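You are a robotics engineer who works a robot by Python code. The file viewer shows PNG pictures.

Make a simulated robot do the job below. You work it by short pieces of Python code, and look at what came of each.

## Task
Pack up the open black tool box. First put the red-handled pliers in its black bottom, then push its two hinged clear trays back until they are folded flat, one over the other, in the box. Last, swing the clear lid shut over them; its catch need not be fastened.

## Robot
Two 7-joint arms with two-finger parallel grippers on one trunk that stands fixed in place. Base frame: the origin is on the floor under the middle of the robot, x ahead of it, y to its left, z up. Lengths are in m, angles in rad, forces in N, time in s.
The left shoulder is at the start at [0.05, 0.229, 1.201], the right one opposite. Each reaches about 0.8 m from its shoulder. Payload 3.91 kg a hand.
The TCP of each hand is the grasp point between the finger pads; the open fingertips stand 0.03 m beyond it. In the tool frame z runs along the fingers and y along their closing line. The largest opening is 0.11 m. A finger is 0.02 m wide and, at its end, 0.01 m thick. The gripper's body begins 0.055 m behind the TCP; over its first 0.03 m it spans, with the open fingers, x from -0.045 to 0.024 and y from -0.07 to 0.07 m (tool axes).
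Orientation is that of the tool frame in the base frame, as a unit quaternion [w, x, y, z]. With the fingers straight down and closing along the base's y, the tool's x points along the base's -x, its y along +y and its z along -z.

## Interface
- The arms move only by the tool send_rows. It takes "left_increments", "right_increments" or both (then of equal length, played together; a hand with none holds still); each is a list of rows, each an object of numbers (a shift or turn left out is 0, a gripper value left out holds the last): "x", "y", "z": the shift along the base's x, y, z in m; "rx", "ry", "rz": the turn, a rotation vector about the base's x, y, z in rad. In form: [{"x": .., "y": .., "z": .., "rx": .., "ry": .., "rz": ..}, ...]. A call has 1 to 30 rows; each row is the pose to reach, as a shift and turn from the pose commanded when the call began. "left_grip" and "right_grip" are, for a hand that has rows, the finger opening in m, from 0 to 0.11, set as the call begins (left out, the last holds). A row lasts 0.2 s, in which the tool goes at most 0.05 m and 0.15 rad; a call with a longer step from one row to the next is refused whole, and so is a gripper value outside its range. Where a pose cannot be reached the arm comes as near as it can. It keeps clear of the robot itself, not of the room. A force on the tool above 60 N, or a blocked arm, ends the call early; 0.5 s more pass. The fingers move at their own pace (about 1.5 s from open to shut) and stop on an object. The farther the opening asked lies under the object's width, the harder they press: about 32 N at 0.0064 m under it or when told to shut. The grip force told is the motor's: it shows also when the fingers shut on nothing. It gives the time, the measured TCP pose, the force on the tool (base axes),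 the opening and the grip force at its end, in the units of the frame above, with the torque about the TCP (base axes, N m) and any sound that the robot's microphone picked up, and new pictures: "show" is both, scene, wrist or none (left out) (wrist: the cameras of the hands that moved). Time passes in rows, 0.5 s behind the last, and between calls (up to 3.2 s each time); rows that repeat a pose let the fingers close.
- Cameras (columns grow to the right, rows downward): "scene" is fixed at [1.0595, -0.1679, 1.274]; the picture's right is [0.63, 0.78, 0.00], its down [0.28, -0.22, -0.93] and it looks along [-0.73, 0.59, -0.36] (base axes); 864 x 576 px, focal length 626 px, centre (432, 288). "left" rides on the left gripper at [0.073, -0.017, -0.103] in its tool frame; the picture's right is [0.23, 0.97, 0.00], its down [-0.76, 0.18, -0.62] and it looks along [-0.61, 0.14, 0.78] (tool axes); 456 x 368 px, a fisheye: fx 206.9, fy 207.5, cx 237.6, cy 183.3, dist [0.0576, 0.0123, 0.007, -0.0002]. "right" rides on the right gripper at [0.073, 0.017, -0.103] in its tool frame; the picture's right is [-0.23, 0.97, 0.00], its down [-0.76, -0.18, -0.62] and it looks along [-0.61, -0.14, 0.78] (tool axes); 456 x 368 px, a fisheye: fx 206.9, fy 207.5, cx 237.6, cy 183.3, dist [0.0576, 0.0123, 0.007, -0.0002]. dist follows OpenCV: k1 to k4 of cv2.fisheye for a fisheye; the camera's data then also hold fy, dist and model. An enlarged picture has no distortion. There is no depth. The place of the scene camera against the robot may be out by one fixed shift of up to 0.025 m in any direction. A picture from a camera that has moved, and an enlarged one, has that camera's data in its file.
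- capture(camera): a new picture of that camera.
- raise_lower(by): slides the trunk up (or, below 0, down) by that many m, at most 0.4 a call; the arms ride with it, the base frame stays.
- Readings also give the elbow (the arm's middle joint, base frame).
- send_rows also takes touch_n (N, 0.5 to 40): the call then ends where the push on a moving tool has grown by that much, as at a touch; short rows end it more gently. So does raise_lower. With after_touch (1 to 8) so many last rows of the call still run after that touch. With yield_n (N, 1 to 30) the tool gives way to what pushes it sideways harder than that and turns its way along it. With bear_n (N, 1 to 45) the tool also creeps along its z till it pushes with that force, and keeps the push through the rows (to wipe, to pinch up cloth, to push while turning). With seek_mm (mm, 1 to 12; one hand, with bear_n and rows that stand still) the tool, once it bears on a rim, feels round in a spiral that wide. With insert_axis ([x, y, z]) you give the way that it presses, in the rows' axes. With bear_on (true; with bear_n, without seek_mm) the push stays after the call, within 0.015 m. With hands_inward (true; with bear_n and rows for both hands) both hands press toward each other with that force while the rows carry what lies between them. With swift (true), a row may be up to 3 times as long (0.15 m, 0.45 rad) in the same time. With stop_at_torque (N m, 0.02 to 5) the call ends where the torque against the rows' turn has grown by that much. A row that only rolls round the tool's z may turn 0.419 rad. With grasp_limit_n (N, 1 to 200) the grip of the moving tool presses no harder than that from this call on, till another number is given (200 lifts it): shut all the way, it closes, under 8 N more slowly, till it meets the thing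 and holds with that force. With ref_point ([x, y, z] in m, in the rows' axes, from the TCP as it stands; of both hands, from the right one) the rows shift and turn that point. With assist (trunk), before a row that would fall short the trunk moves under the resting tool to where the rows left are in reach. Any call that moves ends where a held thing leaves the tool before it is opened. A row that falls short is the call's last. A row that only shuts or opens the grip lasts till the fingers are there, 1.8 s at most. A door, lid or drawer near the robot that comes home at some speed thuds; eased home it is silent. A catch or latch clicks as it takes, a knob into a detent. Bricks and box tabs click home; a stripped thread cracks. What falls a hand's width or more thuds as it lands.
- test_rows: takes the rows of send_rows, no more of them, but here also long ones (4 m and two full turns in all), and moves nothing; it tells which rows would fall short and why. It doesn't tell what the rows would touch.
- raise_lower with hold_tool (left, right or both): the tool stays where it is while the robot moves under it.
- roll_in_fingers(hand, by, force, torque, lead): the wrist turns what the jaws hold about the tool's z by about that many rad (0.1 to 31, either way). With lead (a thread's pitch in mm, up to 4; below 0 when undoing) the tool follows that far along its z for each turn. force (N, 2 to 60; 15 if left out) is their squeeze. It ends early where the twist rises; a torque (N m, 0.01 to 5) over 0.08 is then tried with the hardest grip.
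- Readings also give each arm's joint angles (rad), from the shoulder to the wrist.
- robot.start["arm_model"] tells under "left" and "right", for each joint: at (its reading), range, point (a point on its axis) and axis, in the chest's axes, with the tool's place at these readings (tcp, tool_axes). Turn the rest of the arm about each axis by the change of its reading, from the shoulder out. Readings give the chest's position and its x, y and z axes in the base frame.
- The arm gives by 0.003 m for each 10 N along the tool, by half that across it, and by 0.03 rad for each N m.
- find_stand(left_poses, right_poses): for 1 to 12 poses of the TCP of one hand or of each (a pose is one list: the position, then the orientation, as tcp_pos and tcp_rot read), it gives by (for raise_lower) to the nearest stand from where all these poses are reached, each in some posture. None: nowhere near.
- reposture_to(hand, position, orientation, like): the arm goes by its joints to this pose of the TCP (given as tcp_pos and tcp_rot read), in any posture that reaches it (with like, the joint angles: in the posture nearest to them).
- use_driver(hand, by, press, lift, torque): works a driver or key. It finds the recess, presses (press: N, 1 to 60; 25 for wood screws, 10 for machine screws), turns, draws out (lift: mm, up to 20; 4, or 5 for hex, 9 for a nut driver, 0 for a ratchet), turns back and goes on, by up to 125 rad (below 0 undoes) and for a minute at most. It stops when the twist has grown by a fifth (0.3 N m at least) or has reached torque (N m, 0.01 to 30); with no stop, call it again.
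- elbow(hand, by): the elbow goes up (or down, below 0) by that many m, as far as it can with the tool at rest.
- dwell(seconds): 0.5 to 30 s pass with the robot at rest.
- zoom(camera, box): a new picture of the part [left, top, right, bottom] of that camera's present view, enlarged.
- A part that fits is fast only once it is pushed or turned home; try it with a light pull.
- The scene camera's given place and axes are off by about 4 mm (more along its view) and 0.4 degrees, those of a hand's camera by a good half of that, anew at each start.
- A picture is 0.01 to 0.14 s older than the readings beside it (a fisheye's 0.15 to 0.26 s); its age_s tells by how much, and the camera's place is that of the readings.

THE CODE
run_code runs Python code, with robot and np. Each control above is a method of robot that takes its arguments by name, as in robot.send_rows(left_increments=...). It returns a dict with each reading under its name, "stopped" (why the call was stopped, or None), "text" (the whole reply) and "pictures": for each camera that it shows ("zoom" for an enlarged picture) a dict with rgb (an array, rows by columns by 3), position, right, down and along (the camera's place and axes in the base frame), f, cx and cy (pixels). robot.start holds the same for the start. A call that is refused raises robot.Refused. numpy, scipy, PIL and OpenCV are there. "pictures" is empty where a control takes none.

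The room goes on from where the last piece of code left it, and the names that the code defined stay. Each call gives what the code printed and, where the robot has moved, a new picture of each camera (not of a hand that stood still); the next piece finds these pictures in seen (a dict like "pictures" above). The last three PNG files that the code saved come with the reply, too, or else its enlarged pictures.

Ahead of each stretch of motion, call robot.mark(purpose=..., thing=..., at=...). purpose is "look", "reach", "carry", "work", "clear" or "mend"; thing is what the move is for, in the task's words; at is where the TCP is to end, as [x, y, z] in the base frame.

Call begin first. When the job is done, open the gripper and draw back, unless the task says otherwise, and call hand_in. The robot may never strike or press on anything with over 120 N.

Request:
begin()

```text
The code runs in /workdir/runs/start0.
time: 0.0
left_tcp_pos: [0.3819, 0.45, 1.2527]
left_tcp_rot: [-0.001, 0.0, 1.0, 0.0]
left_contact_force: [0.3, -0.5, 0.0]
left_wrist_torque: [-0.02, 0.01, 0.01]
left_finger_gap: 0.1098
left_gripper_force: 0.0
left_joint angles: [-0.12, 2.173, 0.34, 1.538, 2.171, -1.751, 0.164]
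left_elbow: [0.0886, 0.4794, 1.378]
right_tcp_pos: [0.2837, 0.0448, 1.2726]
right_tcp_rot: [0.0, 0.0, 1.0, 0.0]
right_contact_force: [-0.3, 0.4, 0.3]
right_wrist_torque: [0.01, 0.0, -0.01]
right_finger_gap: 0.11
right_gripper_force: 0.1
right_joint angles: [2.032, 0.058, -1.147, 1.634, -1.045, 1.943, -1.365]
right_elbow: [0.3266, -0.2299, 1.3457]
trunk travel left (down, up): [-0.421, 0.082]
chest position: [-0.0, 0.0011, 1.2012]
chest axes: [[1.0, 0.0004, 0.0], [-0.0004, 1.0, 0.0], [0.0, 0.0, 1.0]]
at 0 s; pictures: scene, right, left
```

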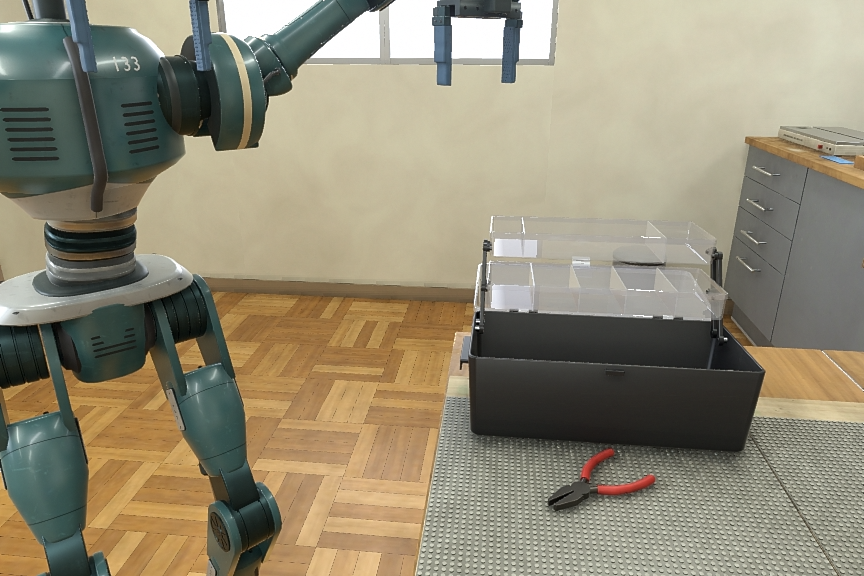

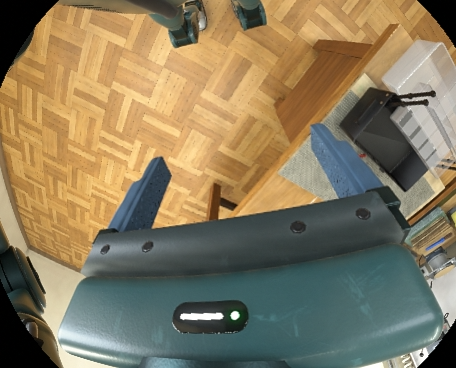

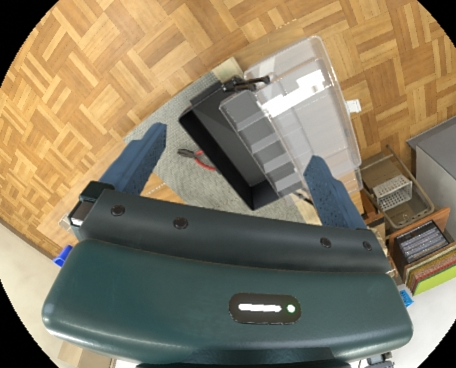

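```python
import json
from PIL import Image
st=robot.start
print({k:v for k,v in st.items() if k not in('pictures','text')})
for c,p in st['pictures'].items():
    print(c,{k:(v if k!='rgb' else v.shape) for k,v in p.items()})
z1=robot.zoom(camera='scene',box=[440,190,800,430])
z2=robot.zoom(camera='left',box=[165,20,385,220])
z3=robot.zoom(camera='right',box=[320,30,456,200])
for z in (z1,z2,z3):
    print({k:(v if k!='rgb' else v.shape) for k,v in z['pictures']['zoom'].items()})
```

```text
{'stopped': None, 'time': 0.0, 'left_tcp_pos': [0.3819, 0.45, 1.2527], 'left_tcp_rot': [-0.001, 0.0, 1.0, 0.0], 'left_contact_force': [0.3, -0.5, 0.0], 'left_wrist_torque': [-0.02, 0.01, 0.01], 'left_finger_gap': 0.1098, 'left_gripper_force': 0.0, 'left_joint angles': [-0.12, 2.173, 0.34, 1.538, 2.171, -1.751, 0.164], 'left_elbow': [0.0886, 0.4794, 1.378], 'right_tcp_pos': [0.2837, 0.0448, 1.2726], 'right_tcp_rot': [0.0, 0.0, 1.0, 0.0], 'right_contact_force': [-0.3, 0.4, 0.3], 'right_wrist_torque': [0.01, 0.0, -0.01], 'right_finger_gap': 0.11, 'right_gripper_force': 0.1, 'right_joint angles': [2.032, 0.058, -1.147, 1.634, -1.045, 1.943, -1.365], 'right_elbow': [0.3266, -0.2299, 1.3457], 'trunk travel left (down, up)': [-0.421, 0.082], 'chest position': [-0.0, 0.0011, 1.2012], 'chest axes': [[1.0, 0.0004, 0.0], [-0.0004, 1.0, 0.0], [0.0, 0.0, 1.0]], 'arm_model': {'left': {'at': [-0.12025, 2.17224, 0.34034, 1.53711, 2.17136, -1.75074, 0.16493], 'range': [[-1.15192, 2.96706], [-0.40143, 2.56563], [-2.56563, 2.56563], [0.03491, 2.51327], [-2.86234, 2.86234], [-2.00713, 2.00713], [-3.00197, 3.00197]], 'point': [[0.05, 0.1646, 0.0], [0.05, 0.229, 0.0], [0.0563, 0.3057, 0.0522], [0.0904, 0.4808, 0.1773], [0.1843, 0.482, 0.2057], [0.3823, 0.4491, 0.2422], [0.3823, 0.4491, 0.1872]], 'axis':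 [[0.0, -1.0, 0.0], [0.9928, 0.0, -0.1199], [-0.0678, -0.8245, -0.5617], [0.2383, 0.5333, -0.8116], [-0.9706, 0.1611, -0.1791], [-0.1637, -0.9865, -0.0001], [-0.0001, -0.0001, 1.0]], 'slides': [False, False, False, False, False, False, False], 'tcp': [0.3823, 0.4491, 0.0522], 'tool_axes': [[-1.0, -0.0004, -0.0001], [-0.0004, 1.0, 0.0001], [0.0001, 0.0001, -1.0]]}, 'right': {'at': [2.03104, 0.05829, -1.14755, 1.63415, -1.04545, 1.94203, -1.3645], 'range': [[-1.15192, 2.96706], [-0.40143, 2.56563], [-2.56563, 2.56563], [0.03491, 2.51327], [-2.86234, 2.86234], [-2.00713, 2.00713], [-3.00197, 3.00197]], 'point': [[0.05, -0.1646, 0.0], [0.05, -0.229, 0.0], [0.1332, -0.2344, 0.0412], [0.3246, -0.2289, 0.1453], [0.3239, -0.1413, 0.1894], [0.2849, 0.0447, 0.2635], [0.2849, 0.0447, 0.2085]], 'axis': [[0.0, -1.0, 0.0], [0.4441, 0.0, -0.896], [0.8944, -0.0583, 0.4434], [-0.4264, -0.4101, 0.8063], [-0.1913, 0.912, 0.3628], [-0.9787, -0.2053, 0.0001], [-0.0001, 0.0001, -1.0]], 'slides': [False, False, False, False, False, False, False], 'tcp': [0.2849, 0.0448, 0.0735], 'tool_axes': [[-1.0, -0.0004, 0.0001], [-0.0004, 1.0, 0.0001], [-0.0001, 0.0001, -1.0]]}}}
scene {'position': array([ 1.0595, -0.1679,  1.274 ]), 'right': array([0.6282, 0.7781, 0.    ]), 'down': array([ 0.2776, -0.2241, -0.9342]), 'along': array([-0.7269,  0.5868, -0.3568]), 'f': 626.1, 'cx': 432.0, 'cy': 288.0, 'age_s': 0.039, 'rgb': (576, 864, 3)}
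right {'position': array([0.2124, 0.0614, 1.3765]), 'right': array([2.267e-01, 9.739e-01, 6.000e-04]), 'down': array([ 0.7606, -0.1775,  0.6245]), 'along': array([ 0.6083, -0.1412, -0.7811]), 'f': 206.9, 'cx': 237.6, 'cy': 183.3, 'fy': 207.5, 'dist': array([ 0.0576,  0.0123,  0.007 , -0.0002]), 'model': 'fisheye', 'age_s': 0.234, 'rgb': (368, 456, 3)}
left {'position': array([0.3086, 0.4313, 1.3548]), 'right': array([-2.277e-01,  9.738e-01,  2.000e-04]), 'down': array([0.7621, 0.1781, 0.6225]), 'along': array([ 0.6061,  0.1418, -0.7827]), 'f': 206.9, 'cx': 237.6, 'cy': 183.3, 'fy': 207.5, 'dist': array([ 0.0576,  0.0123,  0.007 , -0.0002]), 'model': 'fisheye', 'age_s': 0.195, 'rgb': (368, 456, 3)}
{'position': array([ 1.0595, -0.1679,  1.274 ]), 'right': array([0.6282, 0.7781, 0.    ]), 'down': array([ 0.2776, -0.2241, -0.9342]), 'along': array([-0.7269,  0.5868, -0.3568]), 'f': 1502.7, 'cx': -19.2, 'cy': 235.2, 'age_s': 0.039, 'rgb': (576, 864, 3)}
{'position': array([0.3086, 0.4313, 1.3548]), 'right': array([-2.277e-01,  9.738e-01,  2.000e-04]), 'down': array([0.7621, 0.1781, 0.6225]), 'along': array([ 0.6061,  0.1418, -0.7827]), 'f': 312.8, 'cx': 137.2, 'cy': 371.4, 'age_s': 0.195, 'rgb': (456, 456, 3)}
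{'position': array([0.2124, 0.0614, 1.3765]), 'right': array([2.267e-01, 9.739e-01, 6.000e-04]), 'down': array([ 0.7606, -0.1775,  0.6245]), 'along': array([ 0.6083, -0.1412, -0.7811]), 'f': 201.9, 'cx': 23.0, 'cy': 432.6, 'age_s': 0.234, 'rgb': (456, 456, 3)}
at 0 s; pictures: 002_zoom.png, 003_zoom.png, 004_zoom.png
```

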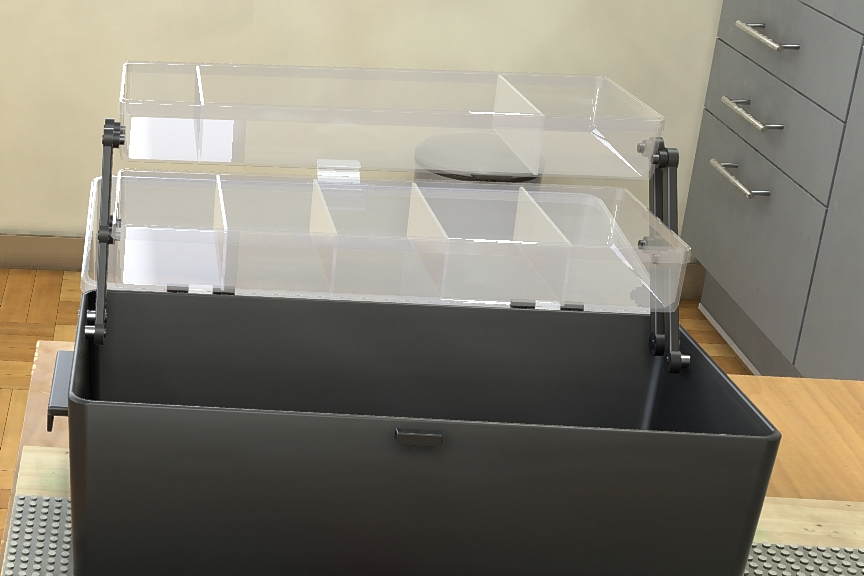

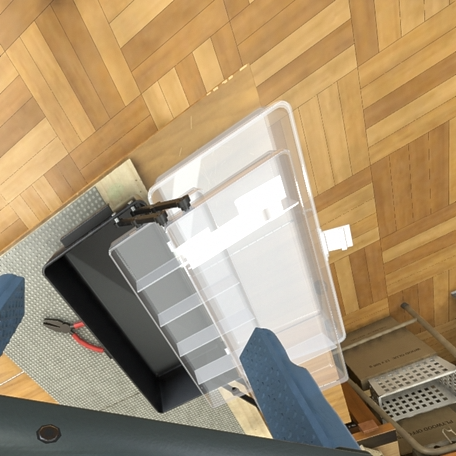

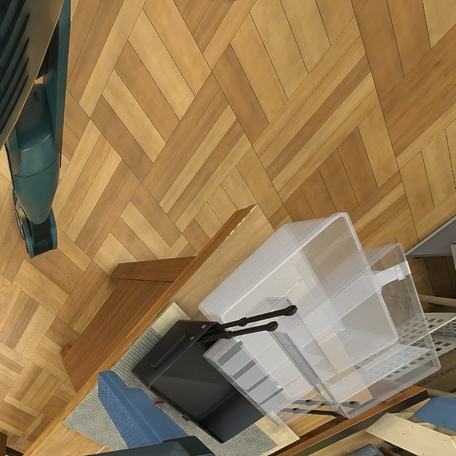

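```python
import cv2
Z={}
def zm(name,cam,box):
    r=robot.zoom(camera=cam,box=box); Z[name]=r['pictures']['zoom']; return Z[name]
Z['s1']=z1['pictures']['zoom'];Z['l1']=z2['pictures']['zoom'];Z['r1']=z3['pictures']['zoom']
for c in st['pictures']: Z[c+'0']=st['pictures'][c]
zm('s2','scene',[445,200,625,380]);zm('s3','scene',[640,200,790,380]);zm('s4','scene',[520,420,680,526])
for n in('s2','s3','s4'): print({k:(v if k!='rgb' else v.shape) for k,v in Z[n].items()})
```

```text
{'position': array([ 1.0595, -0.1679,  1.274 ]), 'right': array([0.6282, 0.7781, 0.    ]), 'down': array([ 0.2776, -0.2241, -0.9342]), 'along': array([-0.7269,  0.5868, -0.3568]), 'f': 2003.6, 'cx': 102.4, 'cy': 281.6, 'age_s': 0.039, 'rgb': (576, 864, 3)}
{'position': array([ 1.0595, -0.1679,  1.274 ]), 'right': array([0.6282, 0.7781, 0.    ]), 'down': array([ 0.2776, -0.2241, -0.9342]), 'along': array([-0.7269,  0.5868, -0.3568]), 'f': 2003.6, 'cx': -473.6, 'cy': 281.6, 'age_s': 0.039, 'rgb': (576, 864, 3)}
{'position': array([ 1.0595, -0.1679,  1.274 ]), 'right': array([0.6282, 0.7781, 0.    ]), 'down': array([ 0.2776, -0.2241, -0.9342]), 'along': array([-0.7269,  0.5868, -0.3568]), 'f': 3381.1, 'cx': -475.2, 'cy': -711.0, 'age_s': 0.039, 'rgb': (576, 864, 3)}
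at 0 s; pictures: 005_zoom.png, 006_zoom.png, 007_zoom.png
```

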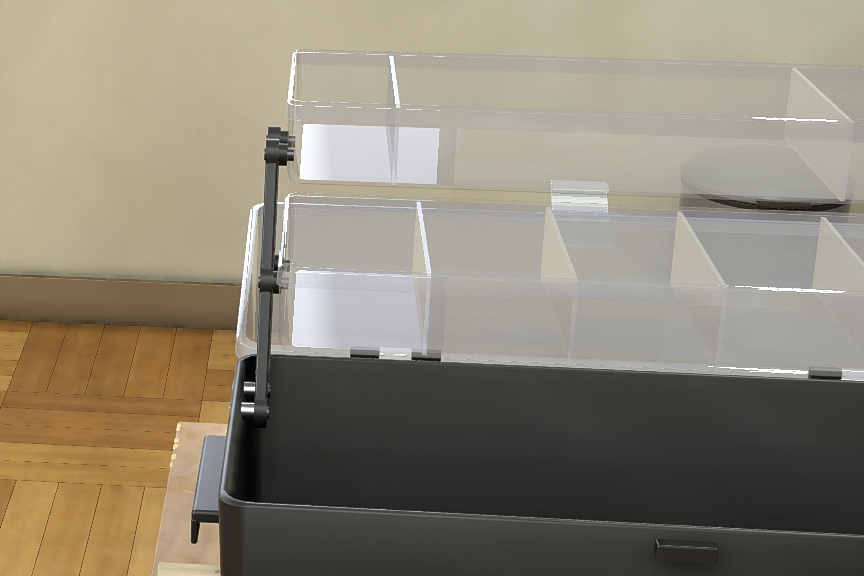

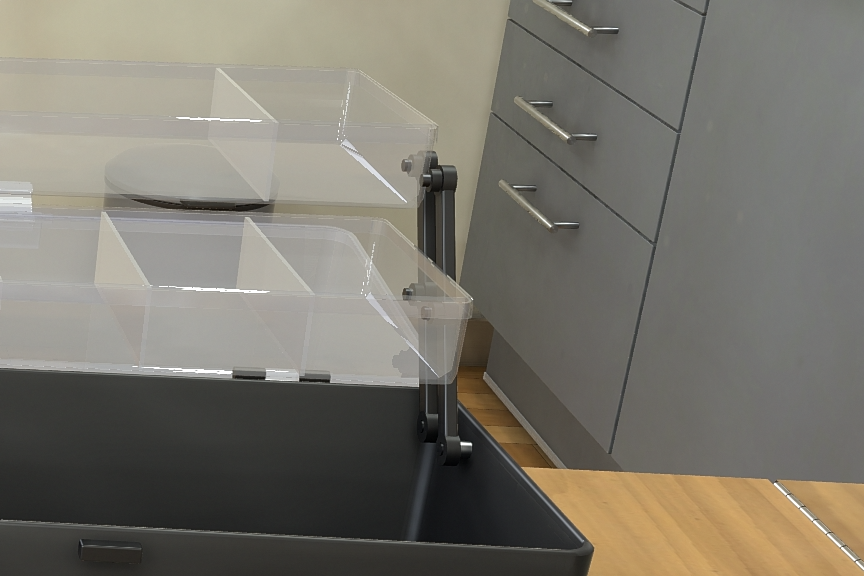

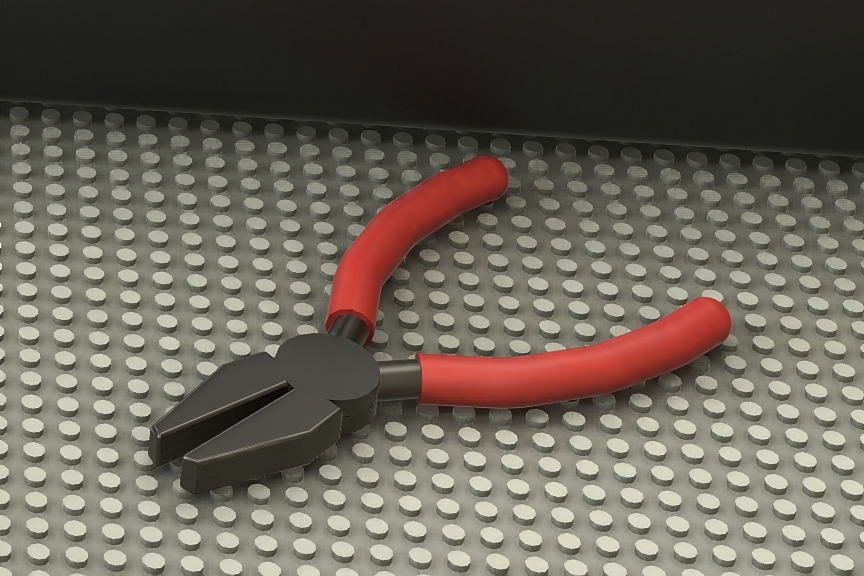

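```python
zm('l2','left',[170,95,250,175]);zm('l3','left',[205,50,285,130]);zm('r2','right',[375,60,445,130])
for n in('l2','l3','r2'):
    print({k:(v if k!='rgb' else v.shape) for k,v in Z[n].items()})
    Image.fromarray(Z[n]['rgb']).resize((912,912),Image.LANCZOS).save(n+'.png')
```

```text
{'position': array([0.3086, 0.4313, 1.3548]), 'right': array([-2.277e-01,  9.738e-01,  2.000e-04]), 'down': array([0.7621, 0.1781, 0.6225]), 'along': array([ 0.6061,  0.1418, -0.7827]), 'f': 1080.8, 'cx': 385.6, 'cy': 499.2, 'age_s': 0.195, 'rgb': (456, 456, 3)}
{'position': array([0.3086, 0.4313, 1.3548]), 'right': array([-2.277e-01,  9.738e-01,  2.000e-04]), 'down': array([0.7621, 0.1781, 0.6225]), 'along': array([ 0.6061,  0.1418, -0.7827]), 'f': 961.3, 'cx': 187.8, 'cy': 707.4, 'age_s': 0.195, 'rgb': (456, 456, 3)}
{'position': array([0.2124, 0.0614, 1.3765]), 'right': array([2.267e-01, 9.739e-01, 6.000e-04]), 'down': array([ 0.7606, -0.1775,  0.6245]), 'along': array([ 0.6083, -0.1412, -0.7811]), 'f': 576.2, 'cx': -444.4, 'cy': 580.5, 'age_s': 0.234, 'rgb': (456, 456, 3)}
at 0 s; pictures: l2.png, l3.png, r2.png
```

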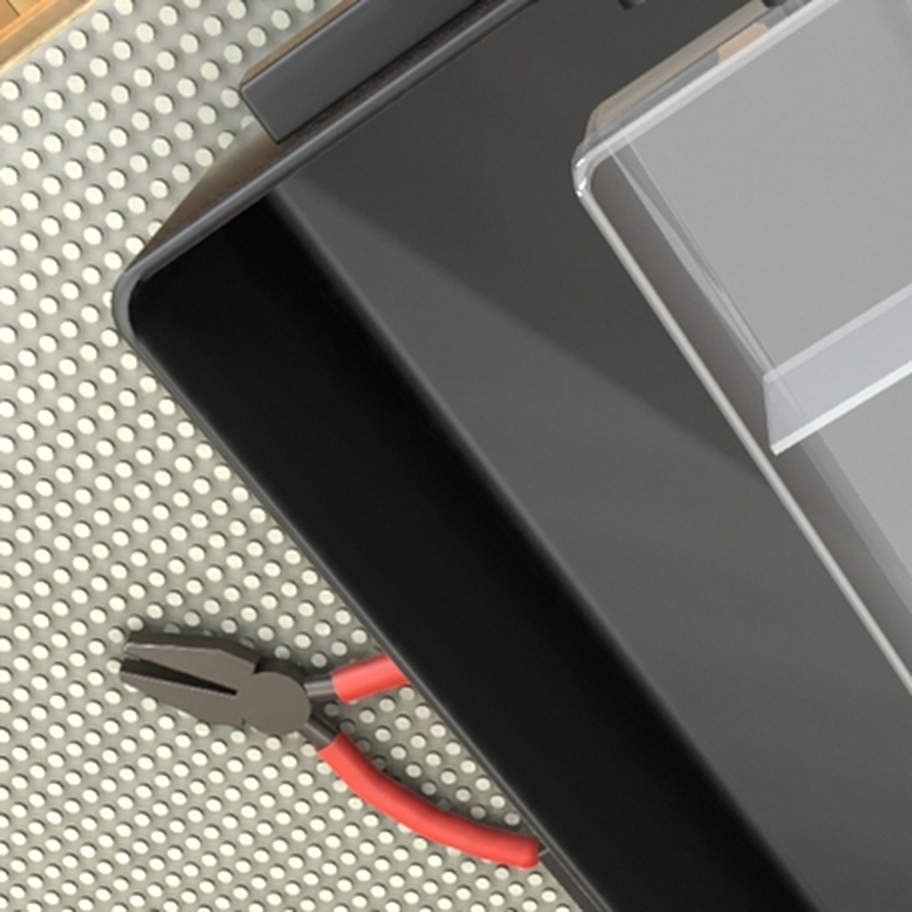

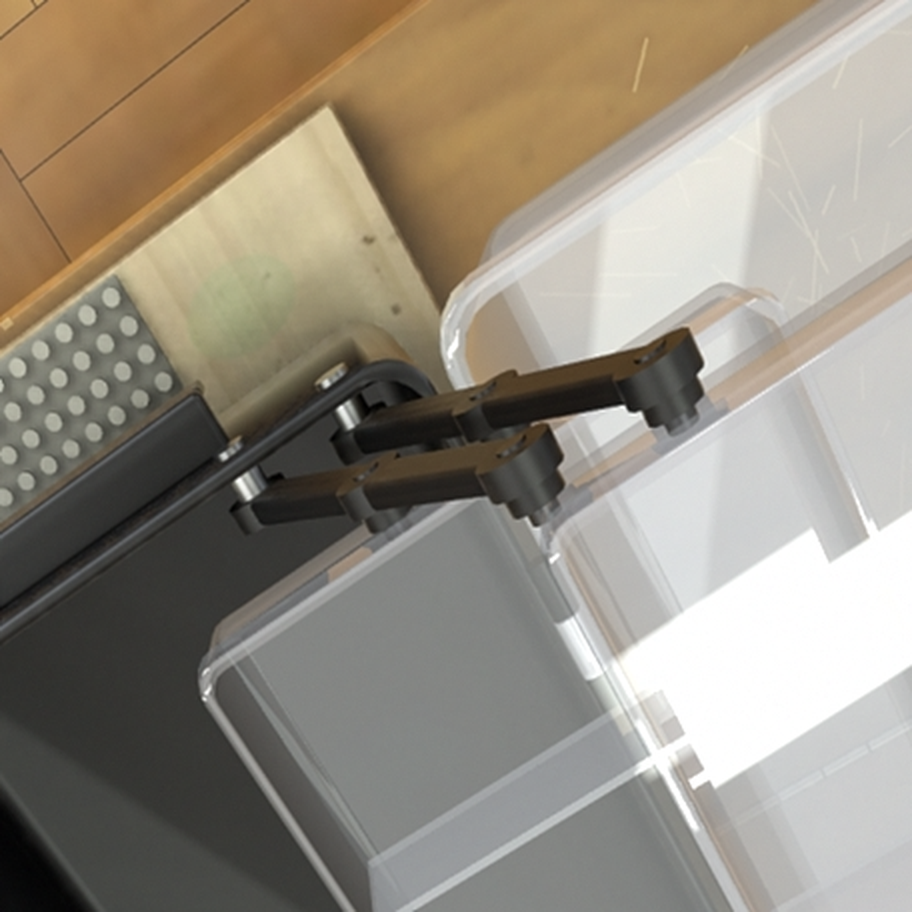

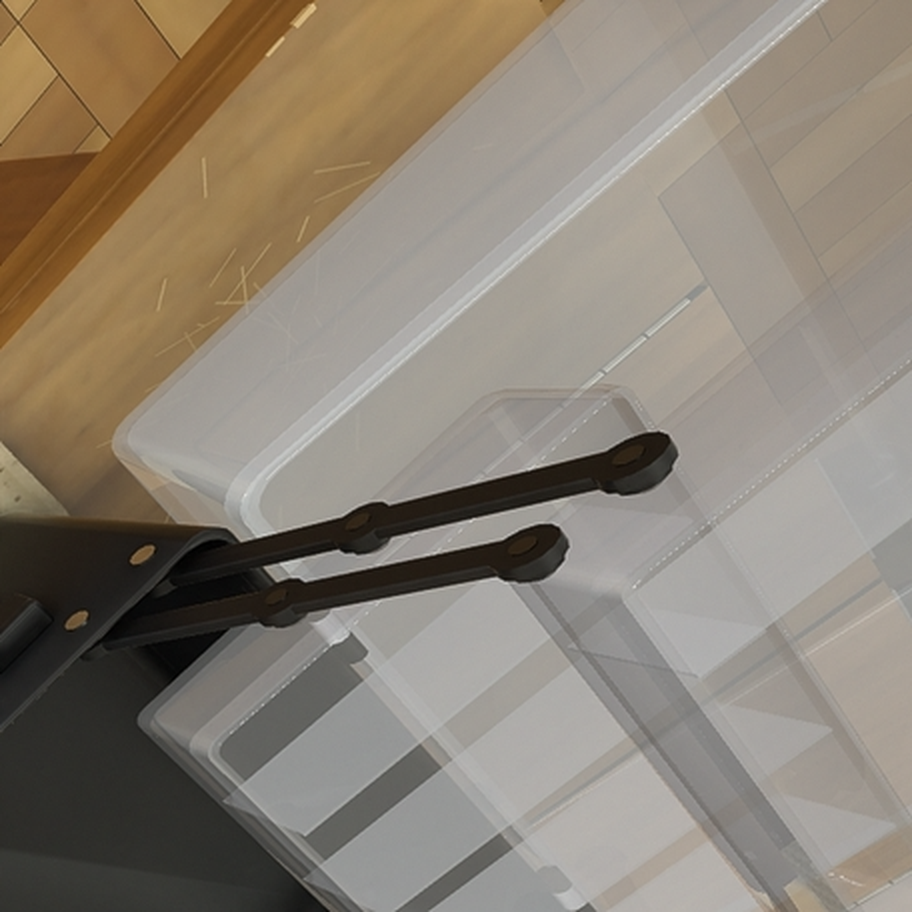

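```python
def up(n,s=2):
    im=Image.fromarray(Z[n]['rgb']); im.resize((im.width*s,im.height*s),Image.LANCZOS).save(n+'.png')
zm('l4','left',[260,25,375,140]);zm('l5','left',[235,125,345,225]);zm('r3','right',[330,70,420,160])
for n in('l4','l5','r3'): up(n)
```

```text
at 0 s; pictures: l4.png, l5.png, r3.png
```

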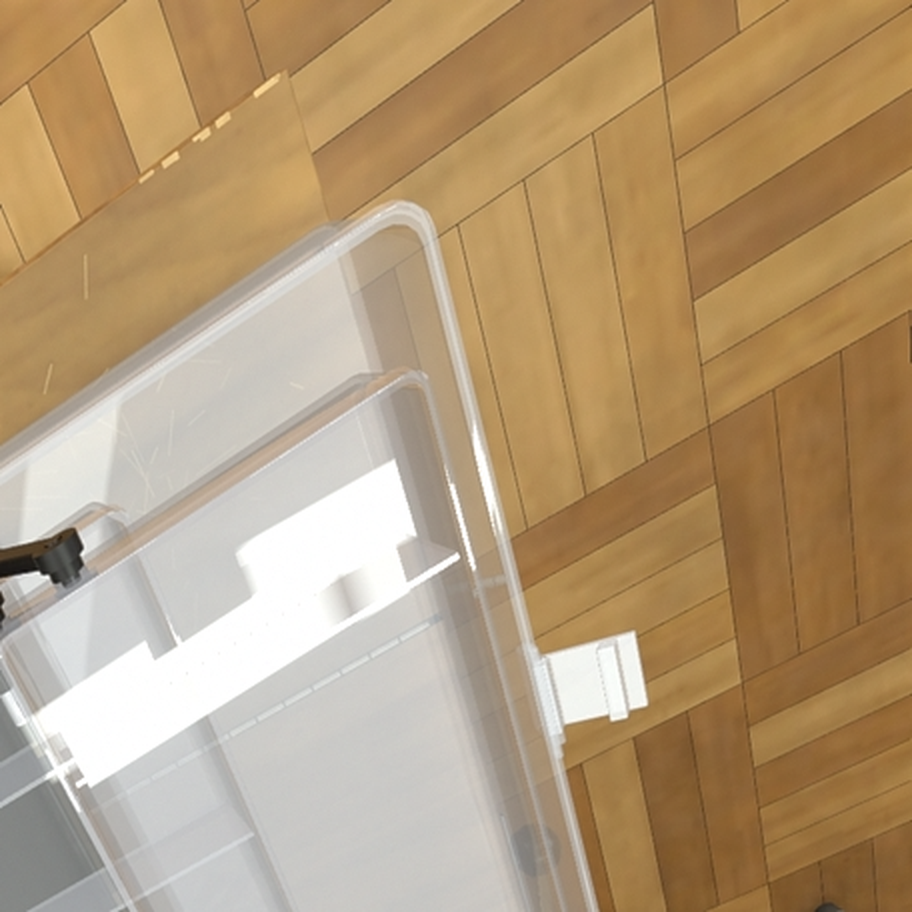

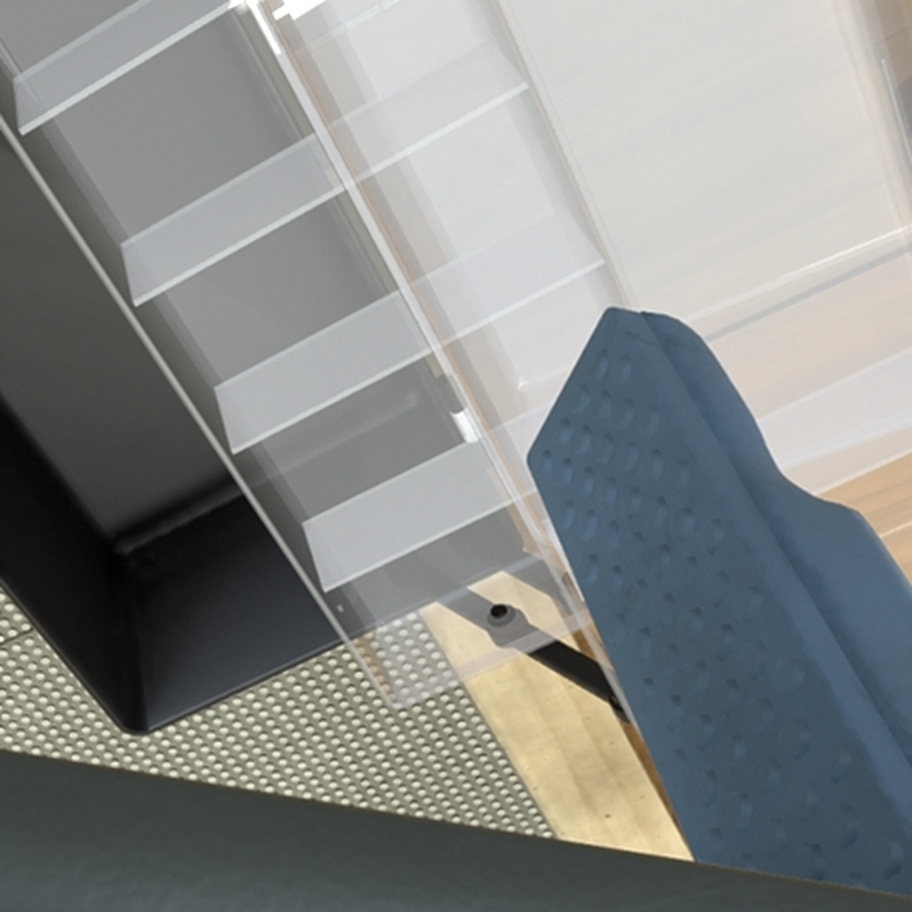

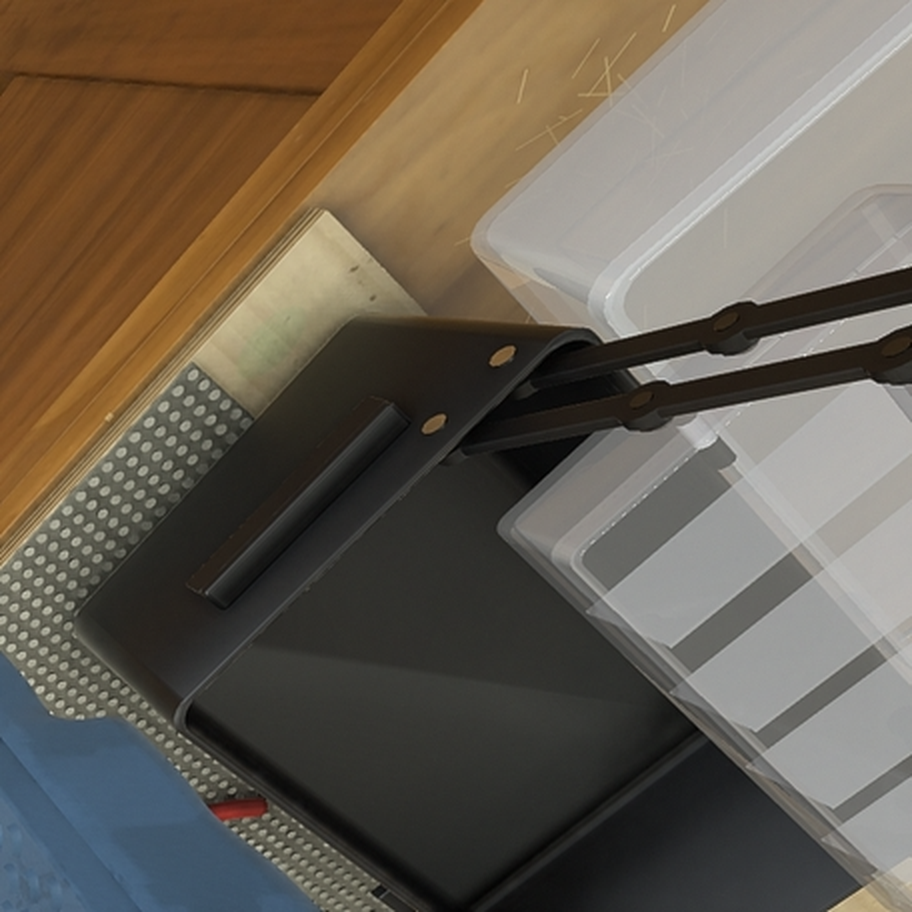

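```python
zm('r4','right',[385,35,456,130]);zm('s5','scene',[400,0,550,100]);up('r4');up('l1');up('s5',1)
```

```text
at 0 s; pictures: r4.png, l1.png, s5.png
```

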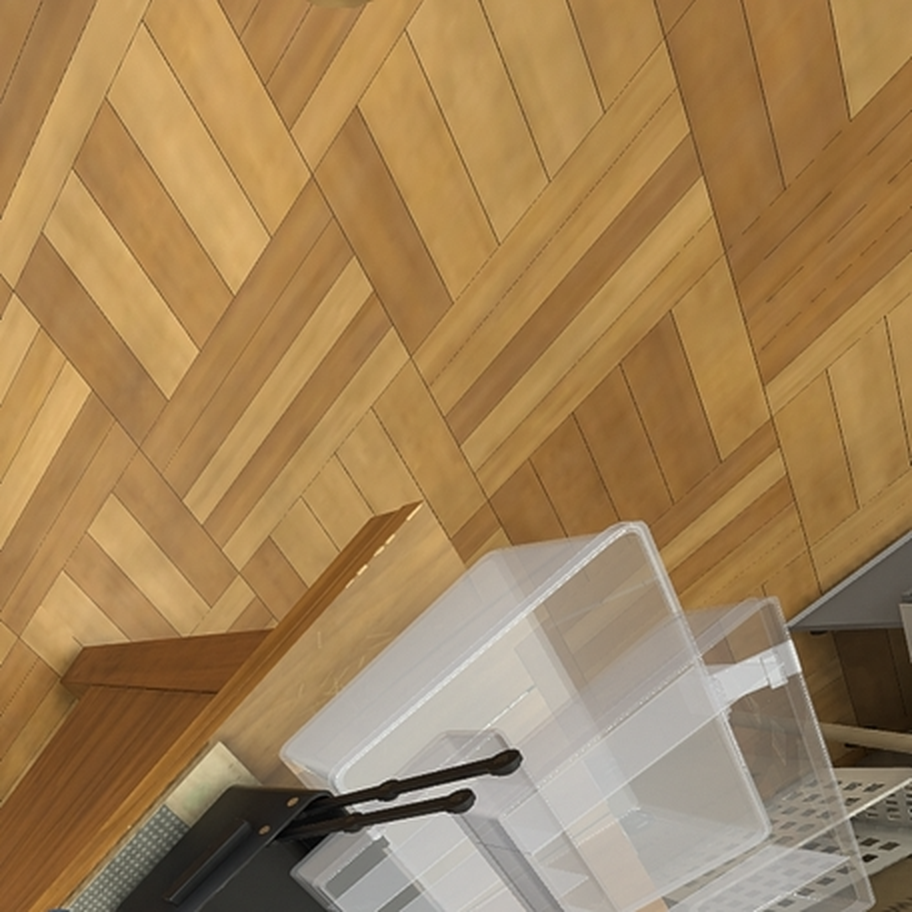

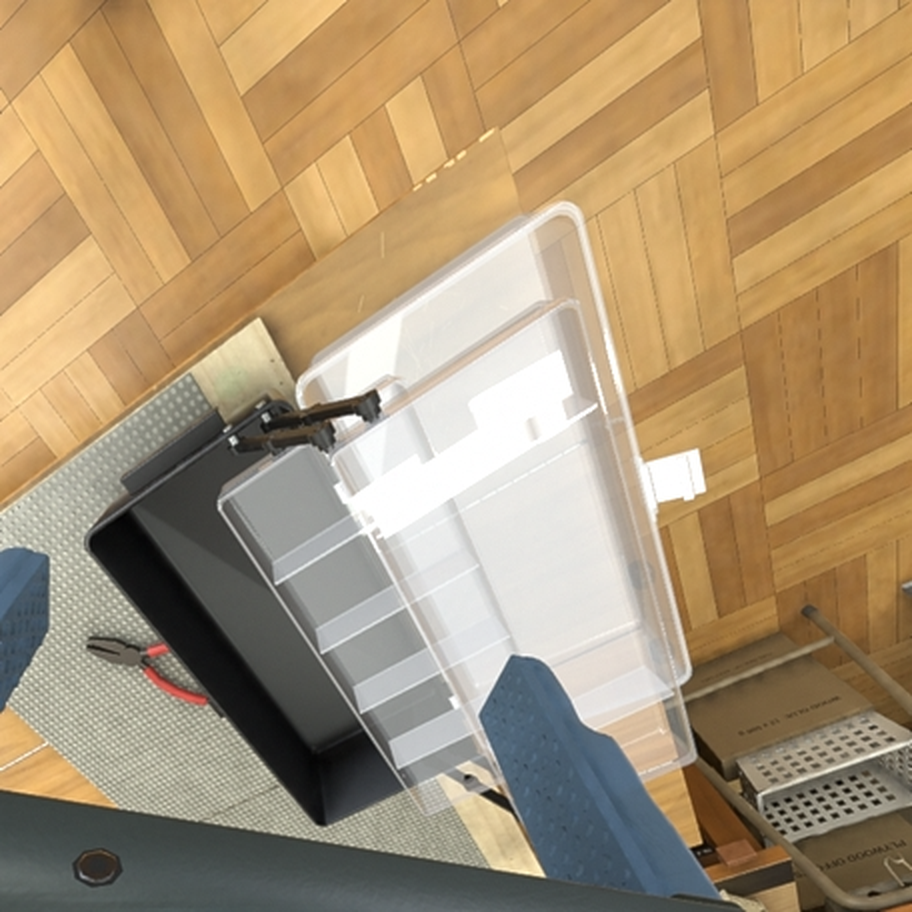

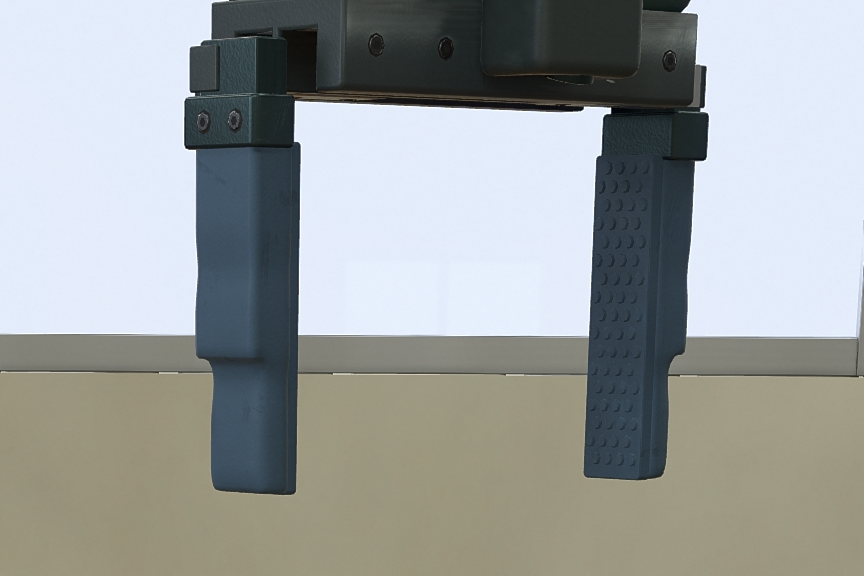

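```python
from scipy.optimize import least_squares
from scipy.spatial.transform import Rotation as Rot
np.set_printoptions(precision=4,suppress=True,linewidth=150)
corr={'s':np.zeros(6),'l':np.zeros(6),'r':np.zeros(6)}
def camof(n,cr=None):
    p=Z[n]; c=(cr or corr)[n[0]]
    R=np.array([p['right'],p['down'],p['along']]).T
    U,_,Vt=np.linalg.svd(R);R=U@Vt
    return np.array(p['position'])+c[:3], Rot.from_rotvec(c[3:]).as_matrix()@R, p
def sc(n): return 1 if n[0]=='s' else 2
def proj(n,X,cr=None):
    o,R,p=camof(n,cr); q=(np.array(X)-o)@R
    return np.stack([q[...,0]/q[...,2]*p['f']+p['cx'],q[...,1]/q[...,2]*p['f']+p['cy']],-1)*sc(n)
def ray(n,uv,cr=None):
    o,R,p=camof(n,cr); u,v=np.array(uv)/sc(n)
    d=R@np.array([(u-p['cx'])/p['f'],(v-p['cy'])/p['f'],1]); return o,d/np.linalg.norm(d)
def tri(obs,cr=None):
    A=np.zeros((3,3));b=np.zeros(3)
    for n,uv in obs.items():
        o,d=ray(n,uv,cr);M=np.eye(3)-np.outer(d,d);A+=M;b+=M@o
    X=np.linalg.solve(A,b);return X
def onz(n,uv,z):
    o,d=ray(n,uv);return o+d*(z-o[2])/d[2]
O={'pivA':{'l3':(231,447),'r3':(433,424),'r2':(77,620)},
'pivB':{'l3':(331,375),'r3':(502,356),'r2':(143,554)},
'topA':{'l3':(511,456),'r2':(523,545),'s2':(265,152)},
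'topB':{'l3':(651,355),'r2':(628,455),'s2':(267,138)},
'midA':{'l3':(366,472),'r2':(276,601),'s2':(259,280)},
'midB':{'l3':(484,392),'r2':(360,522)},
'board':{'l3':(330,104),'r3':(325,209)},
'plate':{'l3':(117,275),'r3':(194,362)},
'table':{'l4':(287,71),'r4':(421,501),'s2':(178,422)},
'plpiv':{'l2':(277,702),'s4':(328,367)},
'plh':{'l2':(527,853),'s4':(708,320)},
'j1':{'l2':(128,636),'s4':(153,428)},
'j2':{'l2':(122,675),'s4':(190,458)},
'h1':{'l2':(241,91),'s2':(192,516),'r3':(205,592)},
'h2':{'l3':(198,393),'s2':(204,436),'r3':(392,402)},
'div1':{'l2':(776,452),'s2':(430,273),'l5':(22,132)},
'div4':{'l5':(325,589),'s3':(313,293)},
'udiv':{'l4':(458,555),'s2':(392,56)},
}
fing=[((0.3719,0.505,1.2227),(584,477)),((0.3919,0.505,1.2227),(641,480)),((0.3919,0.395,1.2227),(296,494))]
names=list(O)
def res(x):
    cr={'s':x[:6],'l':x[6:12],'r':x[12:18]};r=[]
    for i,k in enumerate(names):
        X=x[18+3*i:21+3*i]
        for n,uv in O[k].items(): r+=list((proj(n,X,cr)-uv)/2.0)
    for X,uv in fing: r+=list((proj('s5',X,cr)-uv)/5)
    r+=list(x[:3]/0.015)+list(x[3:6]/0.005)+list(x[6:9]/0.002)+list(x[9:12]/0.003)+list(x[12:15]/0.002)+list(x[15:18]/0.003)
    return np.array(r)
x0=np.r_[np.zeros(18),np.concatenate([tri(O[k]) for k in names])]
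s=least_squares(res,x0,x_scale=0.01);x=s.x
corr={'s':x[:6],'l':x[6:12],'r':x[12:18]};print(corr,s.cost)
P={k:x[18+3*i:21+3*i] for i,k in enumerate(names)}
for k in names: print(k,P[k],[np.round(proj(n,P[k])-uv,1) for n,uv in O[k].items()])
print([proj('s5',X)-uv for X,uv in fing])
```

```text
{'s': array([-0.0109,  0.0026, -0.0041, -0.0007, -0.0024,  0.0031]), 'l': array([ 0.0001, -0.0014,  0.0021, -0.0021, -0.0041,  0.0009]), 'r': array([-0.0004,  0.0013,  0.0008,  0.0035,  0.0043, -0.0007])} 14.109908902305984
pivA [0.4166 0.4196 0.8741] [array([-0.6,  1. ]), array([ 0.7, -1.2]), array([-0.7, -0.8])]
pivB [0.3968 0.4389 0.8735] [array([-0.1,  0.1]), array([ 0.4, -0.5]), array([-0.4,  0.3])]
topA [0.3816 0.4708 0.9833] [array([ 0.7, -2.3]), array([0.1, 3.8]), array([1.3, 0.1])]
topB [0.3613 0.4902 0.9816] [array([ 0.3, -0.6]), array([0.2, 1.3]), array([-0.2,  0.4])]
midA [0.4027 0.4485 0.9292] [array([-1.1,  1.8]), array([ 0.3, -3.4]), array([-0.1,  0.3])]
midB [0.3828 0.4683 0.9282] [array([-0.1,  0.1]), array([ 0. , -0.2])]
board [0.3563 0.4274 0.7645] [array([-0.1,  0.2]), array([ 0. , -0.3])]
plate [0.406  0.3802 0.7671] [array([-0.2,  0.3]), array([ 0. , -0.5])]
table [0.2133 0.5645 0.7519] [array([-0.3, -0. ]), array([ 0.6, -0.1]), array([0.1, 0.3])]
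plpiv [0.6814 0.3584 0.7778] [array([-0.5, -0.7]), array([ 0.6, -0.2])]
plh [0.7224 0.4429 0.7742] [array([-0.4, -0.6]), array([ 0.4, -0.2])]
j1 [0.6698 0.3129 0.777 ] [array([1.6, 2.1]), array([-1.9,  0.4])]
j2 [0.6823 0.3113 0.7782] [array([-0.7, -0.9]), array([ 0.8, -0.2])]
h1 [0.4721 0.3479 0.8652] [array([-0.2, -0.4]), array([ 1.2, -0.3]), array([-0.3,  0. ])]
h2 [0.4095 0.4099 0.8618] [array([ 0.1, -0.4]), array([ 0.7, -0.4]), array([-0.3,  0.4])]
div1 [0.4881 0.4717 0.9526] [array([-0.4, -0.5]), array([-0.6,  0.2]), array([0.8, 1. ])]
div4 [0.6282 0.6121 0.9514] [array([0.3, 0.7]), array([-0.7,  0.6])]
udiv [0.3349 0.6041 0.9991] [array([0.5, 0.7]), array([-1.5,  0.5])]
[array([-1.9811, -2.2533]), array([-1.5412, -1.8734]), array([ 2.7049, -0.147 ])]
at 0 s; pictures: none, as the robot has not moved
```

```python
a=np.radians(45.0)
U=np.array([np.cos(a),np.sin(a),0]);V=np.array([-np.sin(a),np.cos(a),0]);W=np.array([0,0,1.])
B=np.array([U,V,W]).T
def tb(X): return np.array(X)@B
def fb(*q): return B@np.array(q if len(q)==3 else q[0],float)
for k in names: print(k,tb(P[k]))
def onu(n,uv,u):
    o,d=ray(n,uv);return tb(o+d*(u-o@U)/(d@U))
def onv(n,uv,v):
    o,d=ray(n,uv);return tb(o+d*(v-o@V)/(d@V))
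def T(name,**obs):
    X=tri(obs);print(name,tb(X),[np.round(proj(n,X)-uv,1) for n,uv in obs.items()]);return X
T('rim front near',l2=(114,305),s2=(219,497),r3=(176,722))
T('rim front far',l5=(135,735),s3=(592,548))
T('bottom front near',r3=(75,630),scene0=(472,433))
T('lid rim outer near',l4=(412,203),r4=(640,522),s2=(251,205))
T('lid top outer near',l4=(335,222),r4=(492,550))
T('lid top hinge near',r3=(472,243),l3=(495,232))
T('lid rim hinge near',r3=(592,298),l3=(444,325),s2=(237,350))
T('lid rim outer far',l1=(690,677),r4=(768,837),s3=(352,230))
T('catch tip near',l4=(635,631),s2=(551,181),r4=(790,641))
T('catch tip far',l4=(648,707),s2=(607,182),r4=(800,672))
T('catch base near',l4=(546,655),s2=(552,209),r4=(712,678))
T('upper tray back near',l4=(422,373),s2=(295,50),r4=(775,598))
T('upper tray back far',l1=(695,760),s3=(358,70),r4=(873,908))
T('upper tray front near',l3=(546,535),s2=(288,100),r2=(622,595))
T('lower tray front near',l3=(200,680),s2=(280,268),r2=(208,752))
T('lower tray front far',l5=(398,710),s3=(472,298))
T('div2 back',l5=(527,86),s2=(549,207))
T('div3 back',l5=(604,262),s2=(679,212))
T('div2 front',l5=(135,304),s2=(576,280))
T('udiv front',l4=(80,786),s2=(398,106))
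T('hinge near',l3=(582,647),s2=(396,354))
T('hinge far',l5=(465,425),s3=(283,376))
for nm,uv in dict(h1tip=(488,178),h2tip=(708,320),h1mid=(385,245),h2mid=(560,378),h1start=(350,322),h2start=(420,378)).items(): print(nm,onz('s4',uv,0.7735),tb(onz('s4',uv,0.7735)))
for uv in [(0,98),(864,158)]: print(tb(onz('s4',uv,0.767)))
```

```text
pivA [0.5913 0.0021 0.8741]
pivB [0.5909 0.0297 0.8735]
topA [0.6027 0.063  0.9833]
topB [0.6021 0.0912 0.9816]
midA [0.6019 0.0323 0.9292]
midB [0.6018 0.0605 0.9282]
board [0.5541 0.0502 0.7645]
plate [ 0.5559 -0.0183  0.7671]
table [0.55   0.2484 0.7519]
plpiv [ 0.7353 -0.2284  0.7778]
plh [ 0.824  -0.1976  0.7742]
j1 [ 0.6949 -0.2524  0.777 ]
j2 [ 0.7026 -0.2624  0.7782]
h1 [ 0.5798 -0.0878  0.8652]
h2 [0.5794 0.0003 0.8618]
div1 [ 0.6787 -0.0116  0.9526]
div4 [ 0.877  -0.0114  0.9514]
udiv [0.664  0.1904 0.9991]
rim front near [ 0.5945 -0.1309  0.897 ] [array([-9.9, -1.8]), array([4.6, 0.2]), array([ 1.6, -3.1])]
rim front far [ 0.9603 -0.129   0.8945] [array([0.6, 1.3]), array([-1.4,  0.9])]
bottom front near [ 0.6013 -0.1333  0.7818] [array([-3. , -0.8]), array([ 0.9, -0.6])]
lid rim outer near [0.5931 0.232  0.9019] [array([ 1.2, -0.2]), array([-9.2,  0.8]), array([ 4. , -4.9])]
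lid top outer near [0.5978 0.2353 0.8065] [array([-0.4,  0.6]), array([ 0.2, -0.3])]
lid top hinge near [0.5983 0.0703 0.7945] [array([ 3.8, -8.5]), array([-6.1, 12.4])]
lid rim hinge near [0.5929 0.056  0.8826] [array([ 3.4, -2.3]), array([-6.9, -3.8]), array([2.8, 0.5])]
lid rim outer far [0.9656 0.2353 0.8976] [array([0.8, 3.8]), array([-3.2, -2.1]), array([-1.8, -0.5])]
catch tip near [0.7627 0.2676 0.9088] [array([0.5, 2.9]), array([ 0.1, -1.5]), array([-3. , -0.7])]
catch tip far [0.7947 0.2668 0.9099] [array([0.1, 1.9]), array([ 0.7, -1.8]), array([-3. , -0.8])]
catch base near [0.7597 0.2404 0.899 ] [array([1.5, 4.2]), array([-3. ,  1.6]), array([ 0.8, -0.2])]
upper tray back near [0.6138 0.1924 1.0021] [array([0.7, 1.8]), array([ 1.1, -2.5]), array([-5.2, -0.3])]
upper tray back far [0.9437 0.1915 1.0017] [array([-0.1,  2.3]), array([ 1.3, -3.3]), array([-5.1, -2.9])]
upper tray front near [0.6122 0.0622 1.0101] [array([-2.9, 10.2]), array([-0. , -0.8]), array([ 0.4, -6. ])]
lower tray front near [ 0.6127 -0.0149  0.9537] [array([-2.6,  2.6]), array([ 0.9, -0.3]), array([ 0.3, -2.5])]
lower tray front far [ 0.9432 -0.013   0.9529] [array([-0.1, -0.1]), array([ 0.1, -0.1])]
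div2 back [0.7438 0.1125 0.9441] [array([0.1, 0.2]), array([-0.1,  0.1])]
div3 back [0.8079 0.1126 0.9441] [array([-0.6, -1.1]), array([ 0.7, -0.4])]
div2 front [ 0.743  -0.0118  0.9522] [array([0.1, 0.1]), array([-0.1,  0. ])]
udiv front [0.6642 0.0662 1.0073] [array([-0.2, -0.4]), array([ 0.3, -0.1])]
hinge near [0.6691 0.0508 0.8865] [array([0.1, 0.2]), array([-0.1,  0. ])]
hinge far [0.8879 0.0507 0.8856] [array([-0.1, -0.2]), array([ 0.2, -0.1])]
h1tip [0.6576 0.4491 0.7735] [ 0.7825 -0.1474  0.7735]
h2tip [0.7219 0.4436 0.7735] [ 0.8241 -0.1968  0.7735]
h1mid [0.6585 0.4083 0.7735] [ 0.7543 -0.1769  0.7735]
h2mid [0.7128 0.4002 0.7735] [ 0.787  -0.2211  0.7735]
h1start [0.6713 0.3792 0.7735] [ 0.7428 -0.2065  0.7735]
h2start [0.6934 0.3758 0.7735] [ 0.756  -0.2245  0.7735]
[ 0.6659 -0.1173  0.767 ]
[ 0.8788 -0.1194  0.767 ]
at 0 s; pictures: none, as the robot has not moved
```

```python
def q2R(q): return Rot.from_quat([q[1],q[2],q[3],q[0]]).as_matrix()
def R2q(R):
    q=Rot.from_matrix(R).as_quat();return [q[3],q[0],q[1],q[2]]
def fray(p,uv):
    K=np.array([[p['f'],0,p['cx']],[0,p['fy'],p['cy']],[0,0,1]])
    n=cv2.fisheye.undistortPoints(np.array([[uv]],float),K,np.array(p['dist']))[0,0]
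    d=n[0]*np.array(p['right'])+n[1]*np.array(p['down'])+np.array(p['along']);return np.array(p['position']),d/np.linalg.norm(d)
R0=q2R(st['left_tcp_rot']);p0=np.array(st['left_tcp_pos'])
for uv in [(113,191),(384,231),(72,232),(80,241),(45,322),(385,275),(411,340),(230,252),(200,362)]:
    o,d=fray(Z['left0'],uv);o=(o-p0)@R0;d=d@R0
    print(uv,[np.round(o+d*(xx-o[0])/d[0],4) for xx in(0.024,0.03,0.035)])
AM=st['arm_model']['left']
def fk(q,h=0):
    Rm=np.eye(3);t=np.zeros(3);pts=[]
    for i in range(7):
        ax=np.array(AM['axis'][i]);ax/=np.linalg.norm(ax);pt=np.array(AM['point'][i])
        pts.append(Rm@pt+t)
        Ri=Rot.from_rotvec(ax*(q[i]-AM['at'][i])).as_matrix()
        t=t+Rm@(pt-Ri@pt);Rm=Rm@Ri
    c=np.array([0,0.0011,1.2012+h])
    return Rm@np.array(AM['tcp'])+t+c,Rm@np.array(AM['tool_axes']).T,np.array(pts)+c
print(fk(st['left_joint angles']))
for q4 in (0.035,0.1,0.2,0.3,0.4,0.5):
    q=list(AM['at']);q[3]=q4;pts=fk(q)[2];print(q4,np.linalg.norm(pts[5]-pts[1]))
def Rtool(head,pitch=0,roll=0):
    # head: base heading (deg) of tool -x when vertical; pitch: fingers lean toward heading; roll: fingers lean toward tool +y
    return Rot.from_euler('z',head,degrees=True).as_matrix()@Rot.from_euler('y',-pitch,degrees=True).as_matrix()@Rot.from_euler('x',roll,degrees=True).as_matrix()@np.diag([-1.,1,-1])
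for tip,h,pi,ro in [((0.703,0.388,0.772),51,20,0),((0.703,0.388,0.772),51,25,0),((0.703,0.388,0.772),51,30,0),((0.703,0.388,0.772),51,20,-5),((0.703,0.388,0.772),51,15,-10),((0.6814,0.3584,0.772),84,0,-8),((0.6814,0.3584,0.772),84,0,-11),((0.6814,0.3584,0.772),84,0,-14),((0.6814,0.3584,0.772),84,15,-8)]:
    R=Rtool(h,pi,ro);p=np.array(tip)-0.03*R[:,2]
    print(tip,h,pi,ro,R[:,2],robot.find_stand(left_poses=[list(p)+R2q(R)])['text'])
```

```text
(113, 191) [array([ 0.024 , -0.0501, -0.0547]), array([ 0.03  , -0.0463, -0.0604]), array([ 0.035 , -0.0431, -0.0652])]
(384, 231) [array([ 0.024 ,  0.0608, -0.0533]), array([ 0.03  ,  0.0511, -0.0592]), array([ 0.035 ,  0.0431, -0.0641])]
(72, 232) [array([ 0.024 , -0.0548, -0.0737]), array([ 0.03  , -0.0504, -0.0771]), array([ 0.035 , -0.0468, -0.08  ])]
(80, 241) [array([ 0.024 , -0.0509, -0.0757]), array([ 0.03  , -0.047 , -0.0789]), array([ 0.035 , -0.0438, -0.0816])]
(45, 322) [array([ 0.024 , -0.0495, -0.0978]), array([ 0.03  , -0.0458, -0.0983]), array([ 0.035 , -0.0427, -0.0988])]
(385, 275) [array([ 0.024 ,  0.0473, -0.0754]), array([ 0.03  ,  0.0393, -0.0786]), array([ 0.035 ,  0.0326, -0.0813])]
(411, 340) [array([ 0.024,  0.047, -0.099]), array([ 0.03  ,  0.0391, -0.0994]), array([ 0.035 ,  0.0324, -0.0997])]
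(230, 252) [array([ 0.024 , -0.0093, -0.0698]), array([ 0.03  , -0.0105, -0.0737]), array([ 0.035 , -0.0114, -0.077 ])]
(200, 362) [array([ 0.024 , -0.015 , -0.0986]), array([ 0.03  , -0.0154, -0.099 ]), array([ 0.035 , -0.0158, -0.0993])]
(array([0.3822, 0.4501, 1.2534]), array([[-1.    ,  0.0011, -0.0006],
       [ 0.0011,  1.    ,  0.0015],
       [ 0.0006,  0.0015, -1.    ]]), array([[0.05  , 0.1657, 1.2012],
       [0.05  , 0.2301, 1.2012],
       [0.0563, 0.3068, 1.2535],
       [0.0904, 0.4818, 1.3787],
       [0.1843, 0.4829, 1.407 ],
       [0.3823, 0.4498, 1.4434],
       [0.3823, 0.4499, 1.3884]]))
0.035 0.610595881488537
0.1 0.611226970221288
0.2 0.6109376394571531
0.3 0.6091216839832857
0.4 0.6057836463478287
0.5 0.6009318766469436
(0.703, 0.388, 0.772) 51 20 0 [ 0.2152  0.2658 -0.9397] by: None
(0.703, 0.388, 0.772) 51 25 0 [ 0.266   0.3284 -0.9063] by: None
(0.703, 0.388, 0.772) 51 30 0 [ 0.3147  0.3886 -0.866 ] by: None
(0.703, 0.388, 0.772) 51 20 -5 [ 0.2822  0.2099 -0.9361] by: None
(0.703, 0.388, 0.772) 51 15 -10 [ 0.2954  0.0888 -0.9513] by: None
(0.6814, 0.3584, 0.772) 84 0 -8 [ 0.1384 -0.0145 -0.9903] by: None
(0.6814, 0.3584, 0.772) 84 0 -11 [ 0.1898 -0.0199 -0.9816] by: None
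(0.6814, 0.3584, 0.772) 84 0 -14 [ 0.2406 -0.0253 -0.9703] by: None
(0.6814, 0.3584, 0.772) 84 15 -8 [ 0.1652  0.2403 -0.9565] by: None
at 0 s; pictures: scene
```

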